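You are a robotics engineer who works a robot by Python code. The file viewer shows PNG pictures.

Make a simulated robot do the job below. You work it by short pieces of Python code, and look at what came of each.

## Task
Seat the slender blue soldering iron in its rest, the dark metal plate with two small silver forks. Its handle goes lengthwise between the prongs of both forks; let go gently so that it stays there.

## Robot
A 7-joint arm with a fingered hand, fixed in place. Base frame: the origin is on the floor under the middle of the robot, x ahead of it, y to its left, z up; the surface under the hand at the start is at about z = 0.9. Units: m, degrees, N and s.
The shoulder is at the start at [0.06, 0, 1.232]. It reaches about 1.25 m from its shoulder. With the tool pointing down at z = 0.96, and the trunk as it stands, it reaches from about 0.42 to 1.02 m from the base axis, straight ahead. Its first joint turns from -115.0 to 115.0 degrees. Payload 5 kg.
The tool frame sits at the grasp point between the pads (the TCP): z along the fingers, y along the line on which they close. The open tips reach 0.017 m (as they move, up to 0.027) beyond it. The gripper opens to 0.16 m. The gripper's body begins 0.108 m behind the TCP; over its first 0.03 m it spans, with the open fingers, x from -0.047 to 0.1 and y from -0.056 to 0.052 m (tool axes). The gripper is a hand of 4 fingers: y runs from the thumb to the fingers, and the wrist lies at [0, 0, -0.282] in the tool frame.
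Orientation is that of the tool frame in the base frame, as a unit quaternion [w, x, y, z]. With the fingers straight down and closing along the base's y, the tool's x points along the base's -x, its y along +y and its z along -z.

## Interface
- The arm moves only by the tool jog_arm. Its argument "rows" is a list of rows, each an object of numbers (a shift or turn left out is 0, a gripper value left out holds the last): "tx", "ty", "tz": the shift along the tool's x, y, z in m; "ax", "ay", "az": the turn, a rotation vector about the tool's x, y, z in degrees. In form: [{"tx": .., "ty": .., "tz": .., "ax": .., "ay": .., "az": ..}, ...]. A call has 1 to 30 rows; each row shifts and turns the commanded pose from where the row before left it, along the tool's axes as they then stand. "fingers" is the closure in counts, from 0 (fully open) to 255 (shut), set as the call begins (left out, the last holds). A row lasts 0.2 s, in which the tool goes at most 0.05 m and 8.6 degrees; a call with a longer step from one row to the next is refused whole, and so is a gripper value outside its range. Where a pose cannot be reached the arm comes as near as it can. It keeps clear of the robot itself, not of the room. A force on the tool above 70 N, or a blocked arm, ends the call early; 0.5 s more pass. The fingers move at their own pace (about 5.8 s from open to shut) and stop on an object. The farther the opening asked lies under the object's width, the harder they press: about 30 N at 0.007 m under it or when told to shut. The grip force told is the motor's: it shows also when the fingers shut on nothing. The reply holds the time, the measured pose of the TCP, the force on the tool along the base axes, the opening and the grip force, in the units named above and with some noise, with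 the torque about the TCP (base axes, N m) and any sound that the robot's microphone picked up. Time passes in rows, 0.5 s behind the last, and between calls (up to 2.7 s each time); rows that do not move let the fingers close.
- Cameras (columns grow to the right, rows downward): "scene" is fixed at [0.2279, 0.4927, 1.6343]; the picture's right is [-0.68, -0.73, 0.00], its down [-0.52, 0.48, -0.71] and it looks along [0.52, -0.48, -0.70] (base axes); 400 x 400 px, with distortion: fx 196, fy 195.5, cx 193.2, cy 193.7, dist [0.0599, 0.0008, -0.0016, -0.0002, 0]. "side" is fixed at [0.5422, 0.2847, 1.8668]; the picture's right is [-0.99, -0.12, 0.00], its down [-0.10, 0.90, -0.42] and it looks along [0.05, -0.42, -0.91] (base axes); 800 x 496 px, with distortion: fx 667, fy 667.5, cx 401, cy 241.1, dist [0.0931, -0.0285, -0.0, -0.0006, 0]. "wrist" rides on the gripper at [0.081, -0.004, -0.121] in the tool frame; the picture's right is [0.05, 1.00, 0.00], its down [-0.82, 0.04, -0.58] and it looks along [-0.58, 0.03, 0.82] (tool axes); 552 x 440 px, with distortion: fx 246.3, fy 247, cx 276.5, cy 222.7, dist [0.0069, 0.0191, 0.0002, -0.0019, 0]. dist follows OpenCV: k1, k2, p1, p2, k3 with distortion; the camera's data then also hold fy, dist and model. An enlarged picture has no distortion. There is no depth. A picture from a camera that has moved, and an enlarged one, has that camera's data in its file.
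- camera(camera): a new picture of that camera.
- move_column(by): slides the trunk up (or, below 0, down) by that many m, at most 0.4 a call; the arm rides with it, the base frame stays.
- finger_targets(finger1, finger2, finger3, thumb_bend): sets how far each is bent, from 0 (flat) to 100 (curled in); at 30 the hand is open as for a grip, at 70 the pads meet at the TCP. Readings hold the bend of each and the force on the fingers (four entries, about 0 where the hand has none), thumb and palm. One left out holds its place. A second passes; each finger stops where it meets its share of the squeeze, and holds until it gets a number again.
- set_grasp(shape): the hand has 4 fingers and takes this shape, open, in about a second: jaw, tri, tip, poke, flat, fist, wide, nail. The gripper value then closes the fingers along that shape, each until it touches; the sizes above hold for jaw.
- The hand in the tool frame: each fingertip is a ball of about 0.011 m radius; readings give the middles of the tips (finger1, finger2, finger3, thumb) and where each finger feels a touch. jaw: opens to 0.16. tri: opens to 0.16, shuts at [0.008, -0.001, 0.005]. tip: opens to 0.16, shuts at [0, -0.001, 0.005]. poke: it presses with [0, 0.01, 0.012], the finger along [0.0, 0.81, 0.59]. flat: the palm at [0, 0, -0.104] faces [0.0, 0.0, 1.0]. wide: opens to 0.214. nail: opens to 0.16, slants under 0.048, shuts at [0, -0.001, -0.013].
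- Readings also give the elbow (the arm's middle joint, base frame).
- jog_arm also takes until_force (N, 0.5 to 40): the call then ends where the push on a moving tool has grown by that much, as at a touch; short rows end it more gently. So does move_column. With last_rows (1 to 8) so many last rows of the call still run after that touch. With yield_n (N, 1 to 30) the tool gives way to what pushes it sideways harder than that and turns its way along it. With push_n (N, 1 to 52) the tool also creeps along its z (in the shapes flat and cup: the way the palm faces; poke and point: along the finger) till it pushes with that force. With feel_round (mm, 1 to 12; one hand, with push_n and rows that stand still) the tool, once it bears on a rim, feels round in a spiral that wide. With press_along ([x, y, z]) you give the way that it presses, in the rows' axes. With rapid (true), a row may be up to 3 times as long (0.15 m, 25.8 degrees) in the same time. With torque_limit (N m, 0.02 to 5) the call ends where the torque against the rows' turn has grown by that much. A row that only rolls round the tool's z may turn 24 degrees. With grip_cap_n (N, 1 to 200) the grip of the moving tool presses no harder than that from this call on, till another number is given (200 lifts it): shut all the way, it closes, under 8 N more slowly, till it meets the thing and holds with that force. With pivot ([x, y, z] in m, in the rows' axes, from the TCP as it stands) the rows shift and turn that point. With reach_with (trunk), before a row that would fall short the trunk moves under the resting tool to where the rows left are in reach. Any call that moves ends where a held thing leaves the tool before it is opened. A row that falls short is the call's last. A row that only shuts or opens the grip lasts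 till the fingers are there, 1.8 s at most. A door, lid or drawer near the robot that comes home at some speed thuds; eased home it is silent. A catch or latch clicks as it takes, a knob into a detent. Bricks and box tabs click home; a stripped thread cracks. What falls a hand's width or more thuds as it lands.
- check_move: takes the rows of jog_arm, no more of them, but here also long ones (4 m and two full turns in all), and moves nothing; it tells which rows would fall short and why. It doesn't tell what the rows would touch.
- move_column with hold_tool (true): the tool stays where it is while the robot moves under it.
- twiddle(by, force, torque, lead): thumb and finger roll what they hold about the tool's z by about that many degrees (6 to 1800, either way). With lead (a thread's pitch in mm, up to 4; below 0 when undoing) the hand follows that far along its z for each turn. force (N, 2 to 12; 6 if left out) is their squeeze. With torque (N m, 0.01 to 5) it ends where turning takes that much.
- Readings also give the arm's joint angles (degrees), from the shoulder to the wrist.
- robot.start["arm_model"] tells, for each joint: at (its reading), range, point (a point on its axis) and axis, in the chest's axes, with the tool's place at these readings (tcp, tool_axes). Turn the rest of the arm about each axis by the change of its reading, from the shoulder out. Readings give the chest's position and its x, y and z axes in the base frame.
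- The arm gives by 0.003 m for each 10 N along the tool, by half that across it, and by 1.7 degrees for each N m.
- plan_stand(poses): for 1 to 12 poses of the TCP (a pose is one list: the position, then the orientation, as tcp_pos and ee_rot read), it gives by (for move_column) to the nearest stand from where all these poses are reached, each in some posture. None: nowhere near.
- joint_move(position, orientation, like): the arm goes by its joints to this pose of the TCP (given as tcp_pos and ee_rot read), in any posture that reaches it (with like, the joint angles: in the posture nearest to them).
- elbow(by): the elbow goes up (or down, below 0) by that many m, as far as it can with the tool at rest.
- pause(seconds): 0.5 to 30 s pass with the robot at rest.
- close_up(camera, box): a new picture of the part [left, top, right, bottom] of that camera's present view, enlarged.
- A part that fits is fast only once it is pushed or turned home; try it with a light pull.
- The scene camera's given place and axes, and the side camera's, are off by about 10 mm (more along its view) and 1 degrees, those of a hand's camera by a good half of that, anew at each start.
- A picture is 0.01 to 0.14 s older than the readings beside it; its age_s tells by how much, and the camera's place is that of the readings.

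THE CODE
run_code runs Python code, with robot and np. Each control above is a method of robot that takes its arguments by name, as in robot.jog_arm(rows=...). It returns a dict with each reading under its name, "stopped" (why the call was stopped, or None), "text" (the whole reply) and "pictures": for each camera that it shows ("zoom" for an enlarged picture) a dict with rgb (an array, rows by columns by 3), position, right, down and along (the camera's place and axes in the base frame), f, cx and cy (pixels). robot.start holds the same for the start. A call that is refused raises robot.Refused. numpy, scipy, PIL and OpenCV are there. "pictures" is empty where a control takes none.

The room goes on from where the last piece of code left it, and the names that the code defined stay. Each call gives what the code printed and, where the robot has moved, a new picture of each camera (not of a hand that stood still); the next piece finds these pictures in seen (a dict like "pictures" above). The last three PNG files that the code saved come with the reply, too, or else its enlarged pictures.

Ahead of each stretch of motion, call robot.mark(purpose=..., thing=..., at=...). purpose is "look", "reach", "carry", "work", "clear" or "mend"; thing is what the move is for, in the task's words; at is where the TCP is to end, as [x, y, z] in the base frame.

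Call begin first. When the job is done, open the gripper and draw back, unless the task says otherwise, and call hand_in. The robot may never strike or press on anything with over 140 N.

Request:
begin()

```text
The code runs in /workdir/runs/start0.
time: 0.0
tcp_pos: [0.6132, 0.4108, 1.1413]
ee_rot: [0.0, 0.0, 1.0, -0.001]
wrist_force: [-0.6, -0.4, -0.6]
torque: [0.0, -0.02, 0.02]
opening: 0.1598
gripper_force: 0.2
shape: jaw
bend: [30.0, 30.0, 30.0, 30.0]
finger forces: [0.0, 0.1, 0.0, 0.1, 0.0, 0.0]
fingertips: [[0.0307, 0.0897, 0.0066], [0.0001, 0.0903, 0.0065], [-0.0291, 0.089, 0.0068], [-0.0001, -0.092, 0.0043]]
joint angles: [-29.0, 29.7, 10.4, 94.9, -6.1, 56.0, -48.6]
elbow: [0.3035, 0.1465, 1.6471]
trunk travel left (down, up): [-0.587, 0.403]
chest position: [0.0005, 0.0006, 1.2321]
chest axes: [[1.0, -0.0002, -0.0001], [0.0002, 1.0, -0.0002], [0.0001, 0.0002, 1.0]]
at 0 s; pictures: scene, wrist, side
```

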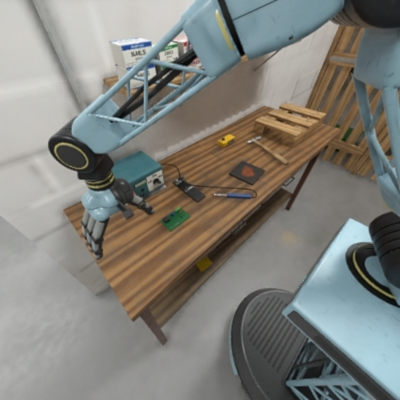

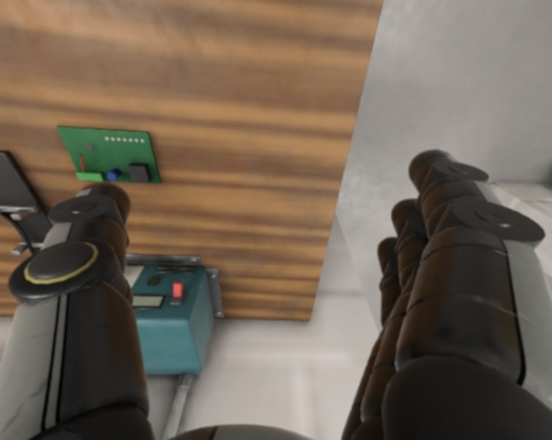

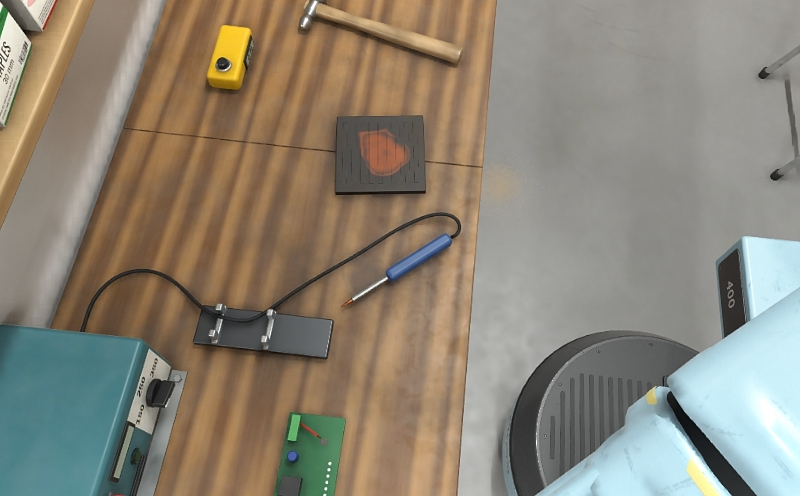

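```python
import json
from PIL import Image
print({k:v for k,v in robot.start.items() if k not in('pictures','text')})
def meta(p): return {k:v for k,v in p.items() if k!='rgb'}
for k,p in robot.start['pictures'].items(): print(k,meta(p))
z1=robot.close_up(camera='side',box=[180,270,350,380])['pictures']
print(z1.keys()); z1=z1['zoom']; print(meta(z1), z1['rgb'].shape)
z2=robot.close_up(camera='side',box=[320,195,490,325])['pictures']['zoom']
z3=robot.close_up(camera='scene',box=[160,160,270,225])['pictures']['zoom']
for n,z in zip('123',(z1,z2,z3)): Image.fromarray(z['rgb']).save(f'z{n}.png'); print(meta(z),z['rgb'].shape)
```

```text
{'stopped': None, 'time': 0.0, 'tcp_pos': [0.6132, 0.4108, 1.1413], 'ee_rot': [0.0, 0.0, 1.0, -0.001], 'wrist_force': [-0.6, -0.4, -0.6], 'torque': [0.0, -0.02, 0.02], 'opening': 0.1598, 'gripper_force': 0.2, 'shape': 'jaw', 'bend': [30.0, 30.0, 30.0, 30.0], 'finger forces': [0.0, 0.1, 0.0, 0.1, 0.0, 0.0], 'fingertips': [[0.0307, 0.0897, 0.0066], [0.0001, 0.0903, 0.0065], [-0.0291, 0.089, 0.0068], [-0.0001, -0.092, 0.0043]], 'joint angles': [-29.0, 29.7, 10.4, 94.9, -6.1, 56.0, -48.6], 'elbow': [0.3035, 0.1465, 1.6471], 'trunk travel left (down, up)': [-0.587, 0.403], 'chest position': [0.0005, 0.0006, 1.2321], 'chest axes': [[1.0, -0.0002, -0.0001], [0.0002, 1.0, -0.0002], [0.0001, 0.0002, 1.0]], 'arm_model': {'at': [-28.97, 29.66, 10.38, 94.92, -6.11, 55.96, -48.56], 'range': [[-112.0, 112.0], [-18.0, 155.0], [-147.0, 147.0], [2.0, 147.0], [-164.0, 164.0], [-115.0, 115.0], [-172.0, 172.0]], 'point': [[0.0599, -0.0003, -0.0999], [0.0599, -0.0003, 0.0001], [0.1247, 0.0356, 0.1302], [0.3045, 0.144, 0.4129], [0.4172, 0.2374, 0.366], [0.6118, 0.4094, 0.1908], [0.6118, 0.4095, 0.1208]], 'axis': [[0.0001, 0.0002, -1.0], [-0.4844, 0.8749, 0.0002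], [0.4328, 0.2395, 0.8691], [-0.6134, 0.7847, 0.0893], [0.6211, 0.5491, -0.5593], [-0.6618, 0.7496, 0.001], [-0.0003, 0.0011, -1.0]], 'slides': [False, False, False, False, False, False, False], 'tcp': [0.6117, 0.4097, -0.091], 'tool_axes': [[-1.0, 0.0001, 0.0003], [0.0001, 1.0, 0.0011], [-0.0003, 0.0011, -1.0]]}}
scene {'position': array([0.2279, 0.4927, 1.6343]), 'right': array([-0.6807, -0.7326,  0.    ]), 'down': array([-0.5157,  0.4791, -0.7103]), 'along': array([ 0.5204, -0.4835, -0.7039]), 'f': 196.0, 'cx': 193.2, 'cy': 193.7, 'fy': 195.5, 'dist': array([ 0.0599,  0.0008, -0.0016, -0.0002,  0.    ]), 'model': 'radial', 'age_s': 0.103}
wrist {'position': array([0.5324, 0.4069, 1.2623]), 'right': array([-5.060e-02,  9.987e-01,  5.000e-04]), 'down': array([0.8151, 0.041 , 0.5778]), 'along': array([ 0.5771,  0.0297, -0.8161]), 'f': 246.3, 'cx': 276.5, 'cy': 222.7, 'fy': 247.0, 'dist': array([ 0.0069,  0.0191,  0.0002, -0.0019,  0.    ]), 'model': 'radial', 'age_s': 0.104}
side {'position': array([0.5422, 0.2847, 1.8668]), 'right': array([-0.9933, -0.1153,  0.    ]), 'down': array([-0.1047,  0.9021, -0.4187]), 'along': array([ 0.0483, -0.4159, -0.9081]), 'f': 667.0, 'cx': 401.0, 'cy': 241.1, 'fy': 667.5, 'dist': array([ 0.0931, -0.0285, -0.    , -0.0006,  0.    ]), 'model': 'radial', 'age_s': 0.087}
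dict_keys(['zoom'])
{'position': array([0.5422, 0.2847, 1.8668]), 'right': array([-0.9933, -0.1153,  0.    ]), 'down': array([-0.1047,  0.9021, -0.4187]), 'along': array([ 0.0483, -0.4159, -0.9081]), 'f': 3038.9, 'cx': 1013.7, 'cy': -130.3, 'age_s': 0.087} (499, 800, 3)
{'position': array([0.5422, 0.2847, 1.8668]), 'right': array([-0.9933, -0.1153,  0.    ]), 'down': array([-0.1047,  0.9021, -0.4187]), 'along': array([ 0.0483, -0.4159, -0.9081]), 'f': 3038.9, 'cx': 1013.7, 'cy': -130.3, 'age_s': 0.087} (499, 800, 3)
{'position': array([0.5422, 0.2847, 1.8668]), 'right': array([-0.9933, -0.1153,  0.    ]), 'down': array([-0.1047,  0.9021, -0.4187]), 'along': array([ 0.0483, -0.4159, -0.9081]), 'f': 2566.8, 'cx': 384.5, 'cy': 177.1, 'age_s': 0.087} (499, 800, 3)
{'position': array([0.2279, 0.4927, 1.6343]), 'right': array([-0.6807, -0.7326,  0.    ]), 'down': array([-0.5157,  0.4791, -0.7103]), 'along': array([ 0.5204, -0.4835, -0.7039]), 'f': 717.8, 'cx': 121.1, 'cy': 204.1, 'age_s': 0.103} (400, 400, 3)
at 0 s; pictures: z1.png, z2.png, z3.png
```

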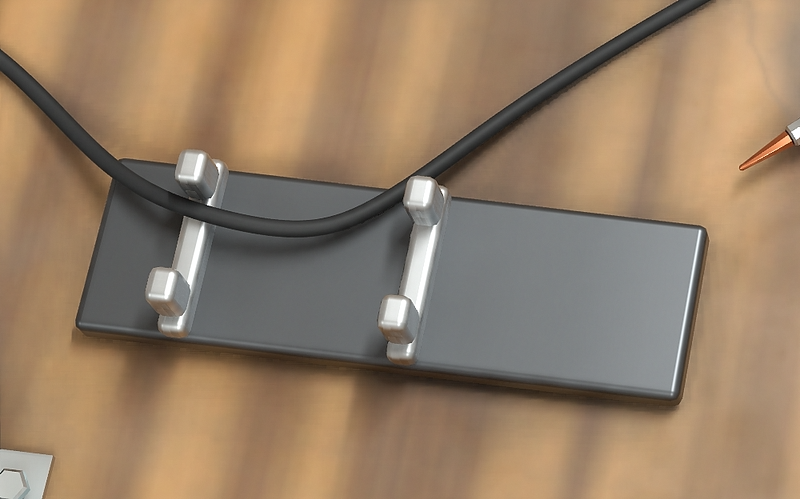

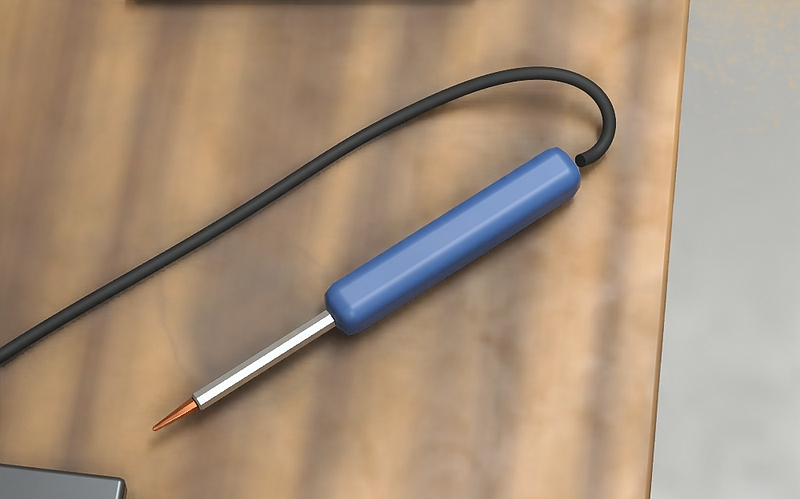

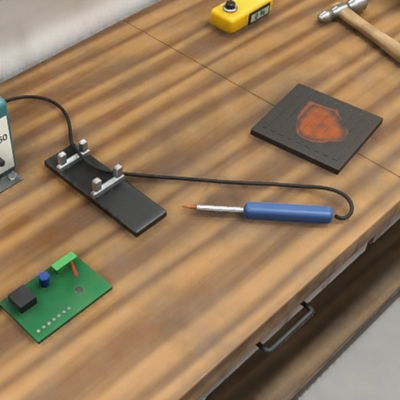

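```python
import cv2
def ray(p,u,v):
    if 'dist' in p:
        K=np.array([[p['f'],0,p['cx']],[0,p['fy'],p['cy']],[0,0,1]])
        x,y=cv2.undistortPoints(np.array([[[u,v]]],float),K,np.array(p['dist']))[0,0]
    else:
        x,y=(u-p['cx'])/p['f'],(v-p['cy'])/p['f']
    d=x*np.array(p['right'])+y*np.array(p['down'])+np.array(p['along'])
    return np.array(p['position']),d/np.linalg.norm(d)
def onz(p,u,v,z):
    o,d=ray(p,u,v); return o+d*(z-o[2])/d[2]
def tri(*obs):
    A=np.zeros((3,3));b=np.zeros(3);rs=[]
    for p,u,v in obs:
        o,d=ray(p,u,v);M=np.eye(3)-np.outer(d,d);A+=M;b+=M@o;rs.append((o,M))
    x=np.linalg.solve(A,b)
    return x.round(4),[round(float(np.linalg.norm(M@(x-o))),4) for o,M in rs]
def proj(p,X):
    d=np.array(X)-np.array(p['position']);c=np.array([d@p['right'],d@p['down'],d@p['along']])
    if 'dist' in p:
        K=np.array([[p['f'],0,p['cx']],[0,p['fy'],p['cy']],[0,0,1]])
        return cv2.projectPoints(c[None],np.zeros(3),np.zeros(3),K,np.array(p['dist']))[0][0,0]
    return np.array([p['cx']+p['f']*c[0]/c[2],p['cy']+p['f']*c[1]/c[2]])
np.set_printoptions(suppress=True,precision=4)
print('tip',tri((z2,153,430),(z3,182,206)))
print('handle front',tri((z2,334,315),(z3,244,210)))
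print('handle back',tri((z2,574,167),(z3,333,215)))
print('plate near +y',tri((z1,680,400),(z3,136,233)))
print('plate near -y',tri((z1,706,228),(z3,167,211)))
print('plate far +y',tri((z1,77,326),(z3,44,161)))
print('prong far +y',tri((z1,162,281),(z3,61,154)))
print('prong far -y',tri((z1,192,164),(z3,83,142)))
print('prong near +y',tri((z1,395,309),(z3,96,180)))
print('prong near -y',tri((z1,420,191),(z3,118,167)))
z4=robot.close_up(camera='scene',box=[166,172,212,208])['pictures']['zoom']
z5=robot.close_up(camera='wrist',box=[0,130,140,280])['pictures']['zoom']
z6=robot.close_up(camera='side',box=[0,180,500,496])['pictures']['zoom']
for n,z in zip('456',(z4,z5,z6)):
    im=Image.fromarray(z['rgb'])
    if n!='6': im=im.resize((im.width*2,im.height*2),Image.LANCZOS)
    im.save(f'z{n}.png'); print(meta(z),z['rgb'].shape)
```

```text
tip (array([ 0.6609, -0.015 ,  0.9736]), [0.0022, 0.0022])
handle front (array([ 0.6003, -0.0671,  0.9751]), [0.0023, 0.0023])
handle back (array([ 0.5153, -0.1371,  0.9803]), [0.0041, 0.0041])
plate near +y (array([0.6686, 0.0592, 0.9704]), [0.0012, 0.0012])
plate near -y (array([0.6685, 0.0048, 0.9723]), [0.002, 0.002])
plate far +y (array([0.8543, 0.0584, 0.9713]), [0.0005, 0.0005])
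prong far +y (array([0.8237, 0.0497, 0.9985]), [0.0004, 0.0004])
prong far -y (array([0.8226, 0.0124, 0.999 ]), [0.0004, 0.0004])
prong near +y (array([0.7531, 0.0496, 0.9983]), [0.0002, 0.0002])
prong near -y (array([0.7525, 0.0122, 0.9985]), [0.001, 0.001])
{'position': array([0.2279, 0.4927, 1.6343]), 'right': array([-0.6807, -0.7326,  0.    ]), 'down': array([-0.5157,  0.4791, -0.7103]), 'along': array([ 0.5204, -0.4835, -0.7039]), 'f': 1706.6, 'cx': 236.4, 'cy': 232.0, 'age_s': 0.103} (400, 400, 3)
{'position': array([0.5324, 0.4069, 1.2623]), 'right': array([-0.0506,  0.9987,  0.0005]), 'down': array([0.8151, 0.041 , 0.5778]), 'along': array([ 0.5771,  0.0297, -0.8161]), 'f': 735.3, 'cx': 816.8, 'cy': 273.5, 'age_s': 0.104} (443, 552, 3)
{'position': array([0.5422, 0.2847, 1.8668]), 'right': array([-0.9933, -0.1153,  0.    ]), 'down': array([-0.1047,  0.9021, -0.4187]), 'along': array([ 0.0483, -0.4159, -0.9081]), 'f': 1067.4, 'cx': 632.4, 'cy': 97.3, 'age_s': 0.087} (499, 800, 3)
at 0 s; pictures: z4.png, z5.png, z6.png
```

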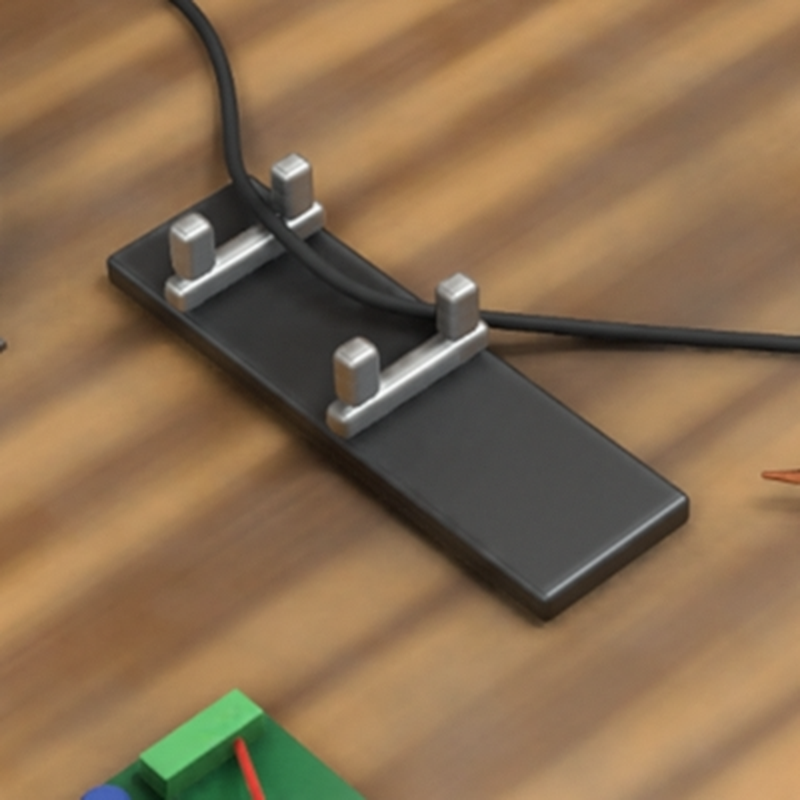

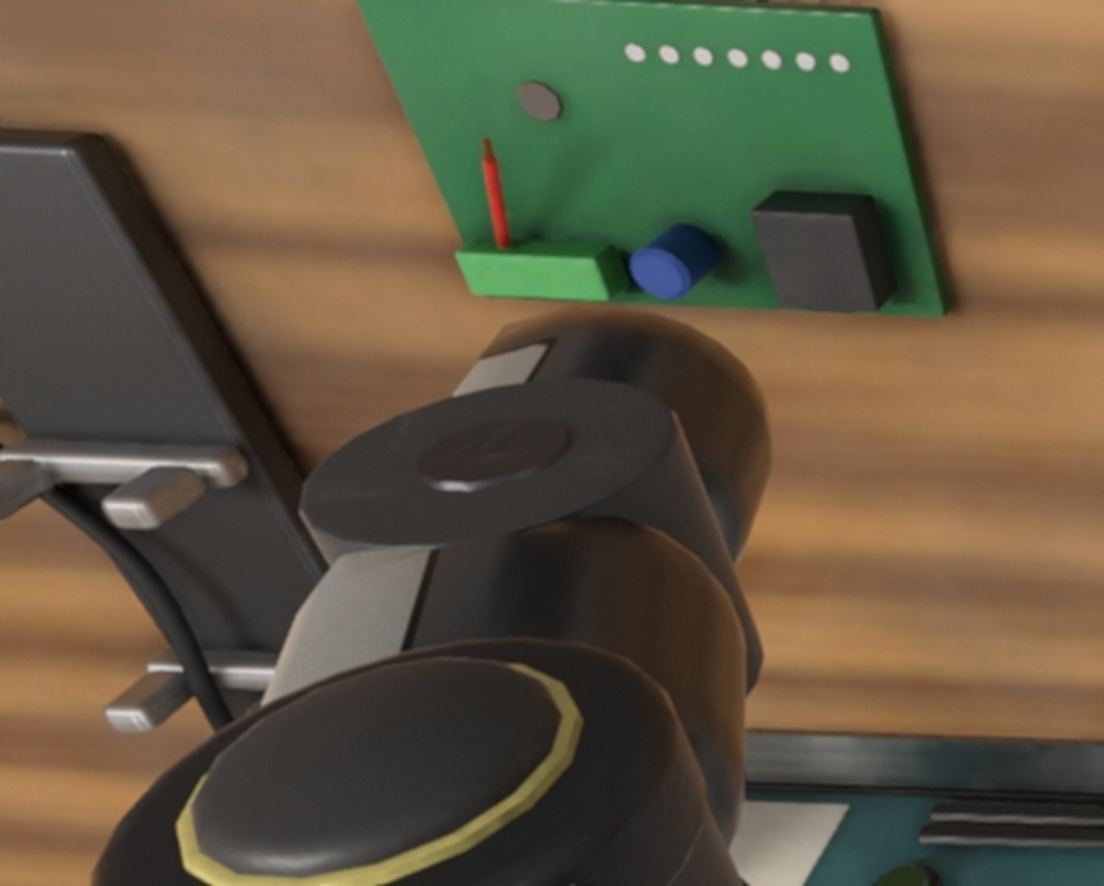

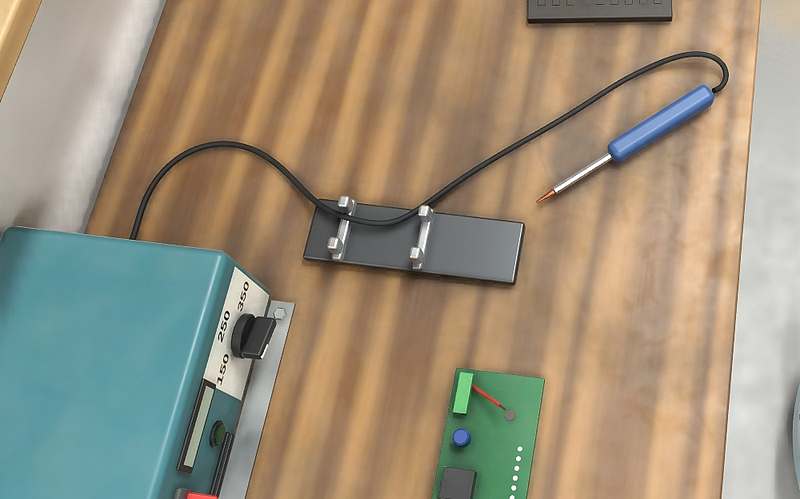

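```python
h=lambda u,v:((u+.5)/2-.5,(v+.5)/2-.5)
for n,a,b,c in [('plate near +y',(674,394),(548,596),(72,152)),('prong near +y',(395,309),(354,350),(130,512)),('prong far -y',(192,164),(291,165),(127,717))]:
    print(n,'side+wrist',tri((z1,*a),(z5,*h(*c))),'scene+wrist',tri((z4,*h(*b)),(z5,*h(*c))),'side+scene',tri((z1,*a),(z4,*h(*b))))
z7=robot.close_up(camera='side',box=[240,396,400,496])['pictures']['zoom']
z8=robot.close_up(camera='scene',box=[153,196,199,242])['pictures']['zoom']
z9=robot.close_up(camera='scene',box=[60,165,170,275])['pictures']['zoom']
for n,z in zip('789',(z7,z8,z9)):
    im=Image.fromarray(z['rgb'])
    if n!='7': im=im.resize((im.width*2,im.height*2),Image.LANCZOS)
    im.save(f'z{n}.png'); print(meta(z),z['rgb'].shape)
```

```text
plate near +y side+wrist (array([0.6763, 0.0469, 0.9261]), [0.0016, 0.0016]) scene+wrist (array([0.6834, 0.0385, 0.9301]), [0.0112, 0.0112]) side+scene (array([0.6705, 0.0568, 0.9694]), [0.0018, 0.0018])
prong near +y side+wrist (array([0.7626, 0.0361, 0.9514]), [0.0023, 0.0023]) scene+wrist (array([0.7743, 0.0256, 0.9532]), [0.0124, 0.0124]) side+scene (array([0.7532, 0.0496, 0.9982]), [0.0002, 0.0002])
prong far -y side+wrist (array([ 0.8363, -0.0042,  0.9497]), [0.0028, 0.0028]) scene+wrist (array([ 0.8581, -0.0248,  0.9434]), [0.0132, 0.0132]) side+scene (array([0.8218, 0.0132, 1.0015]), [0.0003, 0.0003])
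{'position': array([0.5422, 0.2847, 1.8668]), 'right': array([-0.9933, -0.1153,  0.    ]), 'down': array([-0.1047,  0.9021, -0.4187]), 'along': array([ 0.0483, -0.4159, -0.9081]), 'f': 3369.4, 'cx': 804.8, 'cy': -772.7, 'age_s': 0.087} (499, 800, 3)
{'position': array([0.2279, 0.4927, 1.6343]), 'right': array([-0.6807, -0.7326,  0.    ]), 'down': array([-0.5157,  0.4791, -0.7103]), 'along': array([ 0.5204, -0.4835, -0.7039]), 'f': 1703.7, 'cx': 348.9, 'cy': -20.1, 'age_s': 0.103} (400, 400, 3)
{'position': array([0.2279, 0.4927, 1.6343]), 'right': array([-0.6807, -0.7326,  0.    ]), 'down': array([-0.5157,  0.4791, -0.7103]), 'along': array([ 0.5204, -0.4835, -0.7039]), 'f': 716.2, 'cx': 478.8, 'cy': 104.7, 'age_s': 0.103} (400, 400, 3)
at 0 s; pictures: z7.png, z8.png, z9.png
```

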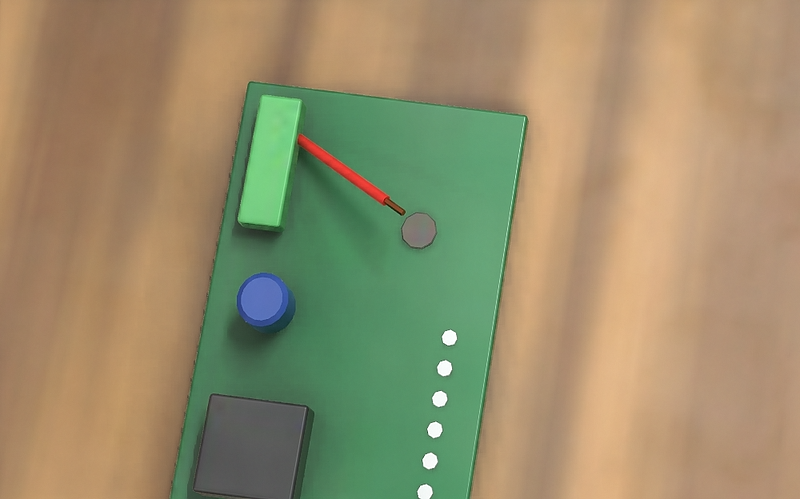

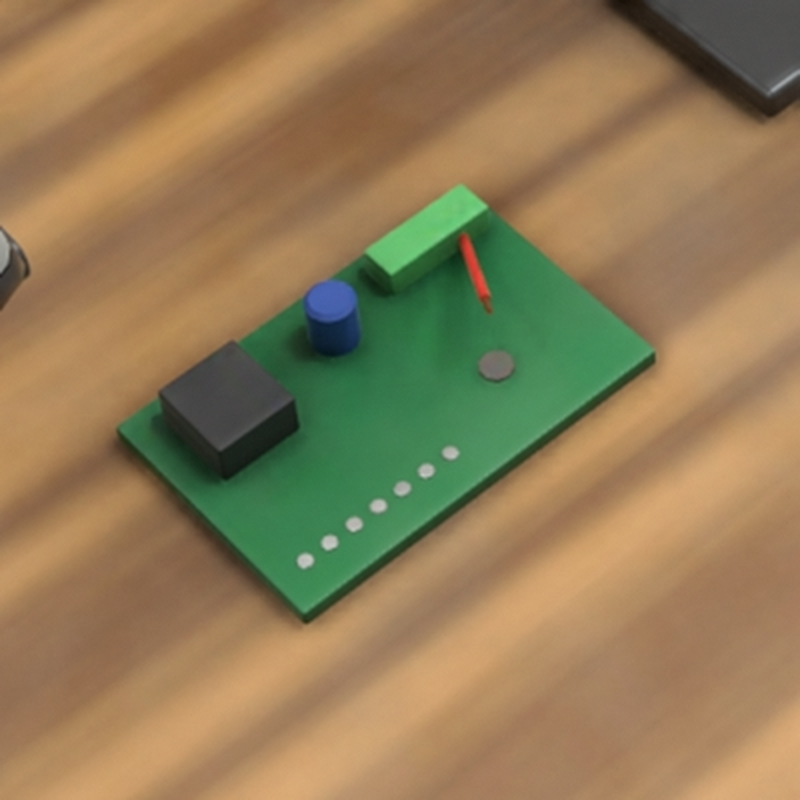

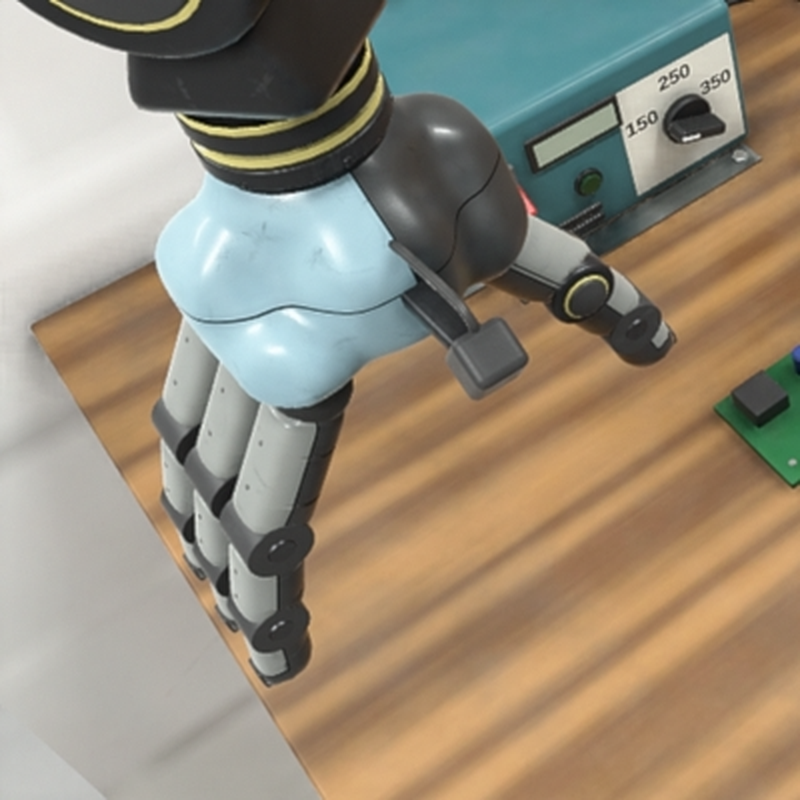

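```python
from scipy.optimize import least_squares
from scipy.spatial.transform import Rotation as Rot
def Rq(q): return Rot.from_quat([q[1],q[2],q[3],q[0]]).as_matrix()
S0=robot.start['pictures']
def tag(p,cam,r=None):
    p['cam']=cam
    p['Rt']=Rq(r['ee_rot']) if cam=='wrist' else np.eye(3)
    return p
for p in (z1,z2,z6,z7,S0['side']): tag(p,'side')
for p in (z3,z4,z8,z9,S0['scene']): tag(p,'scene')
for p in (z5,S0['wrist']): tag(p,'wrist',robot.start)
OBS={
 'tip':[(z2,153,430),(z4,*h(762,475))],
 'hfront':[(z2,333,317),(z3,244,210)],
 'plate_np':[(z1,674,394),(z4,*h(548,596)),(z5,*h(72,152))],
 'plate_nm':[(z1,702,231),(z4,*h(684,499))],
 'plate_fp':[(z1,80,325),(z4,*h(111,262))],
 'pr_np':[(z1,394,307),(z4,*h(354,348)),(z5,*h(128,514))],
 'pr_nm':[(z1,420,190),(z4,*h(456,284))],
 'pr_fp':[(z1,161,280),(z4,*h(189,224))],
 'pr_fm':[(z1,191,163),(z4,*h(291,164)),(z5,*h(125,718))],
 'pad':[(z7,419,230),(z8,*h(496,366)),(z5,*h(539,101))],
 'd1':[(z7,449,338),(z8,*h(450,453)),(z5,*h(635,53))],
 'd6':[(z7,425,492),(z8,*h(330,542)),(z5,*h(805,61))],
 'cap':[(z7,262,298),(z8,*h(330,298)),(z5,*h(657,272))],
 'pcb1':[(z7,526,117),(z8,*h(655,352))],
 'pcb2':[(z8,*h(306,613)),(z5,*h(876,11))],
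 'pcb3':[(z8,*h(118,430)),(z5,*h(945,315))],
 'bolt':[(z6,280,313),(z9,*h(741,155))],
 'benchc':[(z9,*h(32,327)),(S0['wrist'],310,321)],
}
R0=Rq(robot.start['ee_rot']);P0=np.array(robot.start['tcp_pos'])
ft=[P0+R0@np.array(f) for f in robot.start['fingertips']]
print([ (proj(z9,f)*2).round() for f in ft], proj(z9,S0['wrist']['position'])*2)
KNOWN=[(z9,*h(283,661),ft[0],0.004),(z9,*h(648,340),ft[3],0.004)]
CAMS=['side','scene','wrist']
def corr(p,c):
    d=c[CAMS.index(p['cam'])];Rt=p['Rt']
    dR=Rot.from_rotvec(Rt@d[3:]).as_matrix()
    q=dict(p);q['position']=np.array(p['position'])+Rt@d[:3]
    for k in('right','down','along'): q[k]=dR@np.array(p[k])
    return q
LEVEL=[['plate_np','plate_nm','plate_fp'],['pr_np','pr_nm','pr_fp','pr_fm'],['pad','d1','d6','pcb1','pcb2','pcb3']]
def bundle(verbose=True):
    names=list(OBS);X0=np.array([tri(*OBS[n])[0] for n in names])
    def res(x):
        c=x[:18].reshape(3,6);X=dict(zip(names,x[18:].reshape(-1,3)));r=[]
        for i,s in enumerate((1,1,.55)):
            r+=list(c[i,:3]/(0.010*s))+list(c[i,3:]/(np.radians(.8)*s))
        for n in names:
            for p,u,v in OBS[n]:
                sg=max(2.0/p['f'] if p['f']>1500 else 1.0/p['f'],0.0008)
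                if p['cam']=='wrist': sg=max(sg,0.003)
                r+=list((proj(corr(p,c),X[n])-(u,v))/p['f']/sg)
        for p,u,v,Xk,sg in KNOWN: r+=list((proj(corr(p,c),Xk)-(u,v))/p['f']/sg)
        for g in LEVEL:
            zs=np.array([X[n][2] for n in g]);r+=list((zs-zs.mean())/0.0007)
        return np.array(r)
    s=least_squares(res,np.r_[np.zeros(18),X0.ravel()],loss='soft_l1',x_scale=0.01)
    c=s.x[:18].reshape(3,6);X=dict(zip(names,s.x[18:].reshape(-1,3)))
    sd=np.sqrt(np.diag(np.linalg.inv(s.jac.T@s.jac)))[18:].reshape(-1,3)
    if verbose:
        print('cost',s.cost);print(np.c_[c[:,:3],np.degrees(c[:,3:])])
        for n,e in zip(names,sd): print(n,X[n],e,[ (proj(corr(p,c),X[n])-(u,v)).round(1).tolist() for p,u,v in OBS[n]])
    return c,X
C,X=bundle()
```

```text
[array([293., 682.]), array([256., 628.]), array([228., 577.]), array([653., 370.])] [509.6507 414.4107]
cost 5.924555610924093
[[ 0.0038  0.0015  0.0004 -0.4295  0.07    0.2303]
 [-0.0004 -0.0054 -0.0086  1.0758  0.3843 -0.3708]
 [-0.0021  0.006  -0.0017  0.0085 -0.266  -0.0066]]
tip [ 0.6741 -0.0382  0.9169] [0.0073 0.0098 0.0109] [[0.2, -0.2], [-0.5, 0.1]]
hfront [ 0.6102 -0.0936  0.9177] [0.0066 0.0107 0.0112] [[0.3, -0.3], [-0.3, 0.1]]
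plate_np [0.6834 0.039  0.916 ] [0.0071 0.0084 0.0104] [[-0.7, -0.4], [-0.8, 0.7], [-0.5, -0.8]]
plate_nm [ 0.6832 -0.0158  0.916 ] [0.0073 0.0094 0.0105] [[-0.1, -0.1], [0.0, 0.3]]
plate_fp [0.8771 0.0395 0.916 ] [0.0101 0.0087 0.0105] [[0.8, -0.4], [-1.4, -0.4]]
pr_np [0.7708 0.0303 0.9461] [0.0083 0.0085 0.0099] [[-1.0, 1.0], [1.5, 0.2], [-0.6, 0.3]]
pr_nm [ 0.7704 -0.0089  0.9462] [0.0084 0.0092 0.0099] [[-0.6, 0.2], [0.7, 0.4]]
pr_fp [0.8452 0.0303 0.9461] [0.0095 0.0087 0.01  ] [[-0.4, 0.4], [0.9, -0.1]]
pr_fm [ 0.8448 -0.0092  0.9461] [0.0096 0.0093 0.01  ] [[0.3, -0.1], [0.1, 0.3], [0.2, 0.7]]
pad [0.6666 0.1552 0.9121] [0.0068 0.0066 0.0105] [[-0.2, -0.1], [0.9, -0.4], [1.0, -0.2]]
d1 [0.6537 0.1822 0.912 ] [0.0066 0.0061 0.0105] [[-0.0, -0.2], [0.5, -0.3], [0.9, -0.2]]
d6 [0.6536 0.2218 0.912 ] [0.0066 0.0055 0.0105] [[-0.1, 0.1], [0.5, -0.2], [0.5, -0.1]]
cap [0.703  0.1799 0.9288] [0.0072 0.0061 0.0102] [[0.6, 0.1], [0.6, -0.2], [0.7, 1.0]]
pcb1 [0.6419 0.1217 0.9119] [0.0066 0.0071 0.0105] [[0.4, 0.8], [0.2, -1.2]]
pcb2 [0.6413 0.2403 0.9119] [0.0063 0.0051 0.0105] [[-1.0, 1.1], [-1.9, 0.4]]
pcb3 [0.7191 0.2399 0.9119] [0.0077 0.0052 0.0105] [[-0.7, -0.5], [-0.3, -0.9]]
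bolt [0.8874 0.0919 0.9124] [0.0104 0.008  0.0114] [[0.2, -0.2], [-0.5, 0.1]]
benchc [1.0761 0.5225 0.9126] [0.0241 0.0054 0.0188] [[-0.0, 0.1], [-0.1, 0.1]]
at 0 s; pictures: none, as the robot has not moved
```

```python
z2c=corr(z2,C)
hf=onz(z2c,333,316,0.918);hb=onz(z2c,574,167,0.918);tp=onz(z2c,153,430,0.918)
print(hf,hb,tp,np.linalg.norm(hf-hb),np.degrees(np.arctan2(*(tp-hb)[1::-1])))
print('width',np.linalg.norm(onz(z2c,441,215,0.918)-onz(z2c,471,264,0.918)))
def Rdown(hd):
    a=np.radians(hd);x=np.array([np.cos(a),np.sin(a),0]);z=np.array([0,0,-1.]);return np.c_[x,np.cross(z,x),z]
def quat(R):
    q=Rot.from_matrix(R).as_quat();return [q[3],q[0],q[1],q[2]]
def rows_for(p0,Ra,poses):
    rows=[];p=np.array(p0,float);R=Ra
    for q,Rn in poses:
        t=R.T@(np.array(q)-p);a=np.degrees(Rot.from_matrix(R.T@Rn).as_rotvec())
        rows.append(dict(zip(('tx','ty','tz','ax','ay','az'),map(float,np.r_[t,a]))));p=np.array(q);R=Rn
    return rows
def ease(n,r=0.25):
    t=(np.arange(n)+.5)/n;v=np.minimum(1,np.minimum(t,1-t)/r);v=np.sin(v*np.pi/2);return np.cumsum(v)/v.sum()
hc=(hf+hb)/2;HD=np.degrees(np.arctan2(*(tp-hb)[1::-1]))
pre=np.r_[hc[:2],1.02]
poses=[]
for s in ease(24):
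    p=P0+(pre-P0)*s;p[2]=P0[2]+(pre[2]-P0[2])*s**2.5
    poses.append((p,Rdown(180+(HD-180)*s)))
rows=rows_for(P0,R0,poses)
print(max(abs(r['az']) for r in rows),max(np.linalg.norm([r['tx'],r['ty'],r['tz']]) for r in rows))
print(robot.check_move(rows=rows)['text'])
allp=[(pre,Rdown(HD)),(np.r_[hc[:2],.92],Rdown(HD)),(pre,Rdown(HD)),([.81,.01,1.02],Rdown(180)),([.81,.01,.94],Rdown(180))]
print(robot.check_move(rows=rows_for(P0,R0,allp))['text'])
```

```text
[ 0.6104 -0.0938  0.918 ] [ 0.5208 -0.1708  0.918 ] [ 0.674  -0.0378  0.918 ] 0.11813436371496155 40.97826284763445
width 0.024657968292655666
7.070832259073061 0.029827382895398838
every row is in reach
fingertips at the last pose, as now bent (base frame): [[0.646, -0.181, 1.011], [0.623, -0.201, 1.011], [0.6, -0.22, 1.011], [0.504, -0.063, 1.015]]
every row is in reach
fingertips at the last pose, as now bent (base frame): [[0.778, 0.1, 0.932], [0.808, 0.1, 0.932], [0.838, 0.1, 0.932], [0.808, -0.082, 0.934]]
at 0 s; pictures: scene, wrist, side
```

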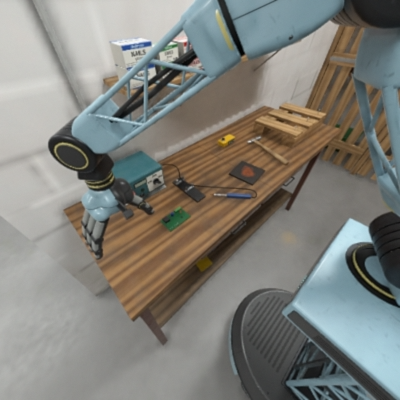

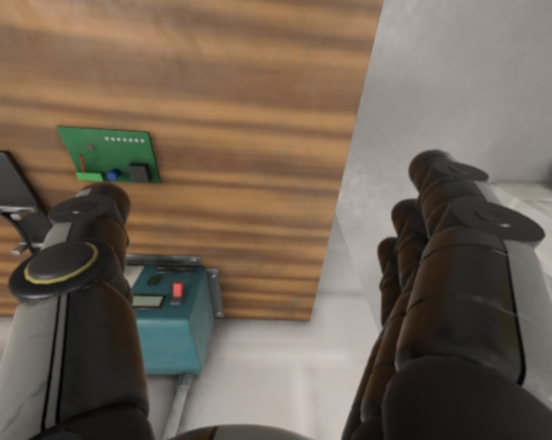

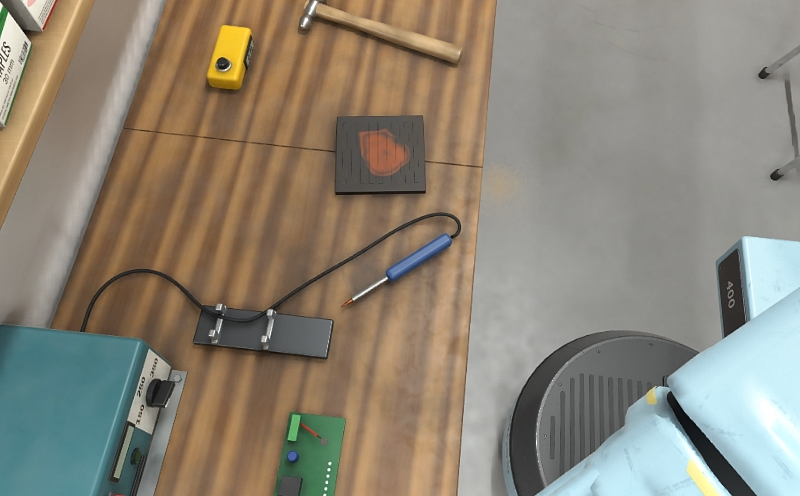

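```python
robot.mark(purpose='reach',thing='soldering iron',at=[float(hc[0]),float(hc[1]),0.925])
r=robot.set_grasp(shape='tri');print(r['fingertips'])
r=robot.jog_arm(rows=rows,fingers=168);print(r['text'])
cmd=(pre.copy(),Rdown(HD));r1=r
w1=tag(robot.camera(camera='wrist')['pictures']['wrist'],'wrist',r);print(meta(w1))
```

```text
[[0.0307, 0.0897, 0.0066], [0.0001, 0.0903, 0.0065], [-0.0302, 0.1239, -0.0133], [0.0, -0.0928, 0.0037]]
time: 6.2
tcp_pos: [0.5648, -0.132, 1.0188]
ee_rot: [-0.003, 0.937, 0.349, 0.002]
wrist_force: [0.0, -0.9, -0.3]
torque: [0.0, 0.0, 0.03]
opening: 0.0553
gripper_force: 0.2
shape: tri
bend: [57.0, 57.0, 2.0, 56.0]
finger forces: [0.0, 0.0, 0.1, 0.0, 0.1, 0.0]
fingertips: [[0.0302, 0.0369, 0.0048], [0.0, 0.0367, 0.0057], [-0.0291, 0.1247, -0.0154], [-0.0002, -0.0403, 0.0039]]
joint angles: [-5.0, 26.0, -23.5, 124.2, 19.4, 33.5, 16.3]
elbow: [0.3153, 0.0081, 1.6636]
joints allow a turn about the tool's z of: [200.0, -260.0]
trunk travel left (down, up): [-0.587, 0.403]
chest position: [0.0005, 0.0003, 1.2319]
chest axes: [[1.0, 0.0, -0.0001], [0.0, 1.0, 0.0], [0.0001, 0.0, 1.0]]
{'position': array([ 0.6238, -0.0765,  1.1402]), 'right': array([ 0.6926, -0.7213, -0.0076]), 'down': array([-0.588 , -0.5707,  0.5731]), 'along': array([-0.4177, -0.3925, -0.8194]), 'f': 246.3, 'cx': 276.5, 'cy': 222.7, 'fy': 247.0, 'dist': array([ 0.0069,  0.0191,  0.0002, -0.0019,  0.    ]), 'model': 'radial', 'age_s': 0.107, 'cam': 'wrist', 'Rt': array([[ 0.7563,  0.6542,  0.0017],
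       [ 0.6542, -0.7563,  0.007 ],
       [ 0.0058, -0.0042, -1.    ]])}
at 6 s; pictures: scene, wrist, side
```

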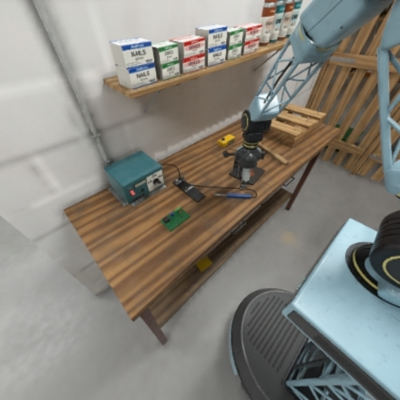

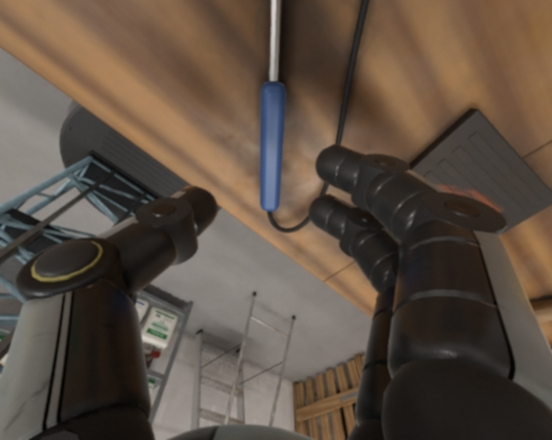

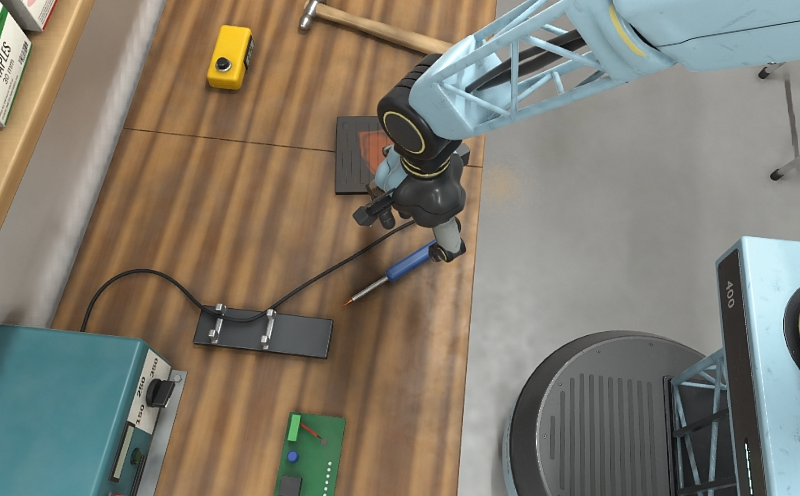

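```python
def zoom(cam,box,name,r=None,k=1):
    z=tag(robot.close_up(camera=cam,box=box)['pictures']['zoom'],cam,r)
    im=Image.fromarray(z['rgb'])
    if k!=1: im=im.resize((im.width*k,im.height*k),Image.LANCZOS)
    im.save(name+'.png');return z
a1=zoom('wrist',[165,60,385,240],'a1',r1,2)
a2=zoom('side',[320,195,490,325],'a2')
a3=zoom('scene',[208,168,264,224],'a3',k=2)
```

```text
at 6 s; pictures: a1.png, a2.png, a3.png
```

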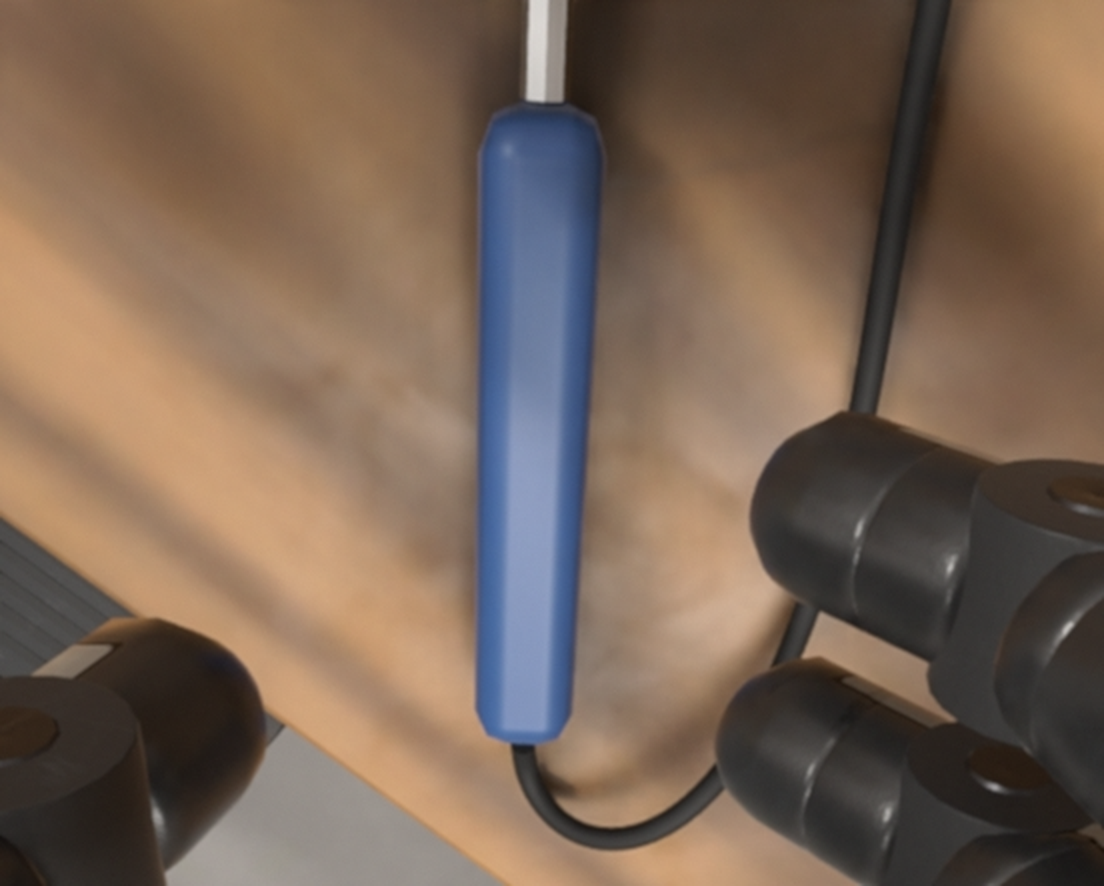

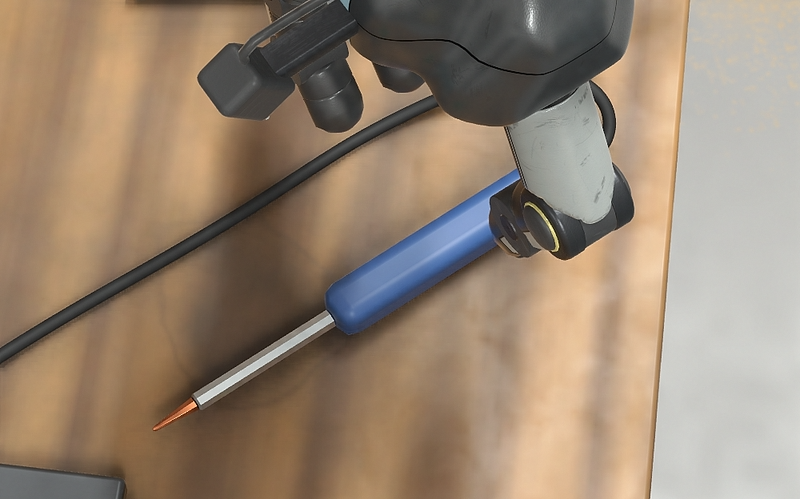

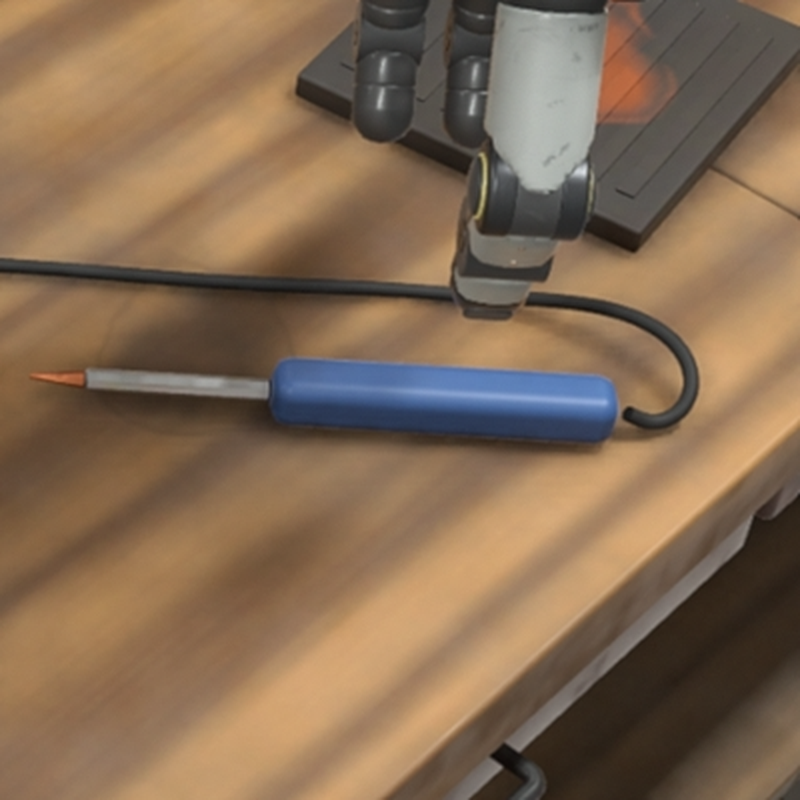

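```python
R1=Rq(r1['ee_rot']);P1=np.array(r1['tcp_pos']);f1=[P1+R1@np.array(f) for f in r1['fingertips']]
for p,k in((a1,2),(a2,1),(a3,2)): print([(proj(corr(p,C),f)*k).round().tolist() for f in f1])
OBS['tip'].append((a3,*h(30,376)))
OBS['hfront']=[(z2,333,317),(a3,*h(271,389)),(a1,*h(545,103))]
OBS['neck']=[(z2,198,401),(a3,*h(86,378))]
OBS['cordend']=[(z2,581,160),(a3,*h(628,414))]
KNOWN=[(z9,*h(283,661),ft[0],0.015),(z9,*h(648,340),ft[3],0.015),
 (a3,*h(384,114),f1[0],0.004),(a3,*h(470,120),f1[1],0.004),(a2,337,106,f1[0],0.004)]
LEVEL=LEVEL[:3]+[['tip','neck','hfront','cordend']]
C,X=bundle()
for p,k in((a1,2),(a2,1),(a3,2)): print([(proj(corr(p,C),f)*k).round().tolist() for f in f1])
b1=zoom('wrist',[400,90,552,215],'b1',r1,2)
b2=zoom('side',[300,100,460,210],'b2')
b3=zoom('scene',[220,150,276,206],'b3',k=2)
```

```text
[[858.0, 502.0], [807.0, 731.0], [1490.0, 1049.0], [178.0, 711.0]]
[[341.0, 104.0], [408.0, 65.0], [343.0, -167.0], [528.0, 218.0]]
[[390.0, 118.0], [481.0, 126.0], [559.0, -78.0], [500.0, 282.0]]
cost 6.458690500535761
[[ 0.0036  0.0012  0.0013 -0.4036  0.1297  0.1181]
 [-0.0025 -0.0059 -0.0067  1.2063  0.4037 -0.4288]
 [-0.0015  0.0065 -0.0014 -0.0026 -0.1944  0.1163]]
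tip [ 0.6722 -0.0389  0.916 ] [0.0023 0.0024 0.0056] [[0.9, -0.2], [-0.4, -0.2], [-0.3, -0.1]]
hfront [ 0.6086 -0.0946  0.9162] [0.0018 0.0027 0.0055] [[-0.2, -0.6], [-0.2, 0.5], [0.1, 0.1]]
plate_np [0.682  0.0383 0.9146] [0.0023 0.0021 0.0056] [[-0.6, -0.5], [-0.9, 0.7], [-0.4, -0.9]]
plate_nm [ 0.6817 -0.0166  0.9146] [0.0024 0.0024 0.0057] [[-0.1, -0.1], [-0.1, 0.2]]
plate_fp [0.8761 0.0385 0.9145] [0.0042 0.0027 0.0057] [[0.7, -0.3], [-1.2, -0.4]]
pr_np [0.7697 0.0294 0.9447] [0.0031 0.0023 0.0055] [[-1.0, 0.9], [1.5, 0.2], [-0.6, 0.2]]
pr_nm [ 0.7692 -0.0098  0.9448] [0.0031 0.0026 0.0055] [[-0.5, 0.1], [0.7, 0.4]]
pr_fp [0.8442 0.0293 0.9447] [0.0038 0.0026 0.0055] [[-0.5, 0.5], [0.9, -0.1]]
pr_fm [ 0.8437 -0.0102  0.9447] [0.0039 0.0028 0.0055] [[0.3, -0.1], [0.2, 0.3], [0.2, 0.8]]
pad [0.6654 0.1548 0.9106] [0.0022 0.0018 0.0058] [[-0.1, -0.1], [0.8, -0.3], [1.0, -0.2]]
d1 [0.6525 0.1819 0.9106] [0.0021 0.0017 0.0058] [[-0.0, -0.3], [0.4, -0.3], [0.8, -0.2]]
d6 [0.6526 0.2215 0.9106] [0.0022 0.0017 0.0058] [[-0.1, -0.0], [0.4, -0.2], [0.5, -0.1]]
cap [0.7019 0.1795 0.9274] [0.0026 0.0018 0.0058] [[0.6, 0.0], [0.5, -0.2], [0.6, 0.9]]
pcb1 [0.6406 0.1212 0.9104] [0.0021 0.0018 0.0058] [[0.5, 0.6], [0.0, -1.2]]
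pcb2 [0.6403 0.2401 0.9105] [0.0021 0.0019 0.0059] [[-1.1, 1.1], [-2.0, 0.4]]
pcb3 [0.7182 0.2396 0.9105] [0.0031 0.002  0.0059] [[-0.7, -0.5], [-0.3, -0.9]]
bolt [0.8865 0.091  0.911 ] [0.0047 0.0028 0.0071] [[0.2, -0.2], [-0.4, 0.1]]
benchc [1.0813 0.523  0.9079] [0.0238 0.0058 0.0185] [[-0.0, 0.1], [-0.1, 0.1]]
neck [ 0.6571 -0.0525  0.9161] [0.0022 0.0026 0.0056] [[-1.0, 0.4], [0.5, 0.1]]
cordend [ 0.5157 -0.1754  0.9159] [0.0018 0.0036 0.0056] [[0.7, 0.3], [-0.2, -0.4]]
[[853.0, 508.0], [804.0, 737.0], [1488.0, 1053.0], [175.0, 718.0]]
[[336.0, 104.0], [403.0, 66.0], [337.0, -166.0], [523.0, 218.0]]
[[384.0, 114.0], [475.0, 122.0], [552.0, -83.0], [493.0, 277.0]]
at 6 s; pictures: b1.png, b2.png, b3.png
```

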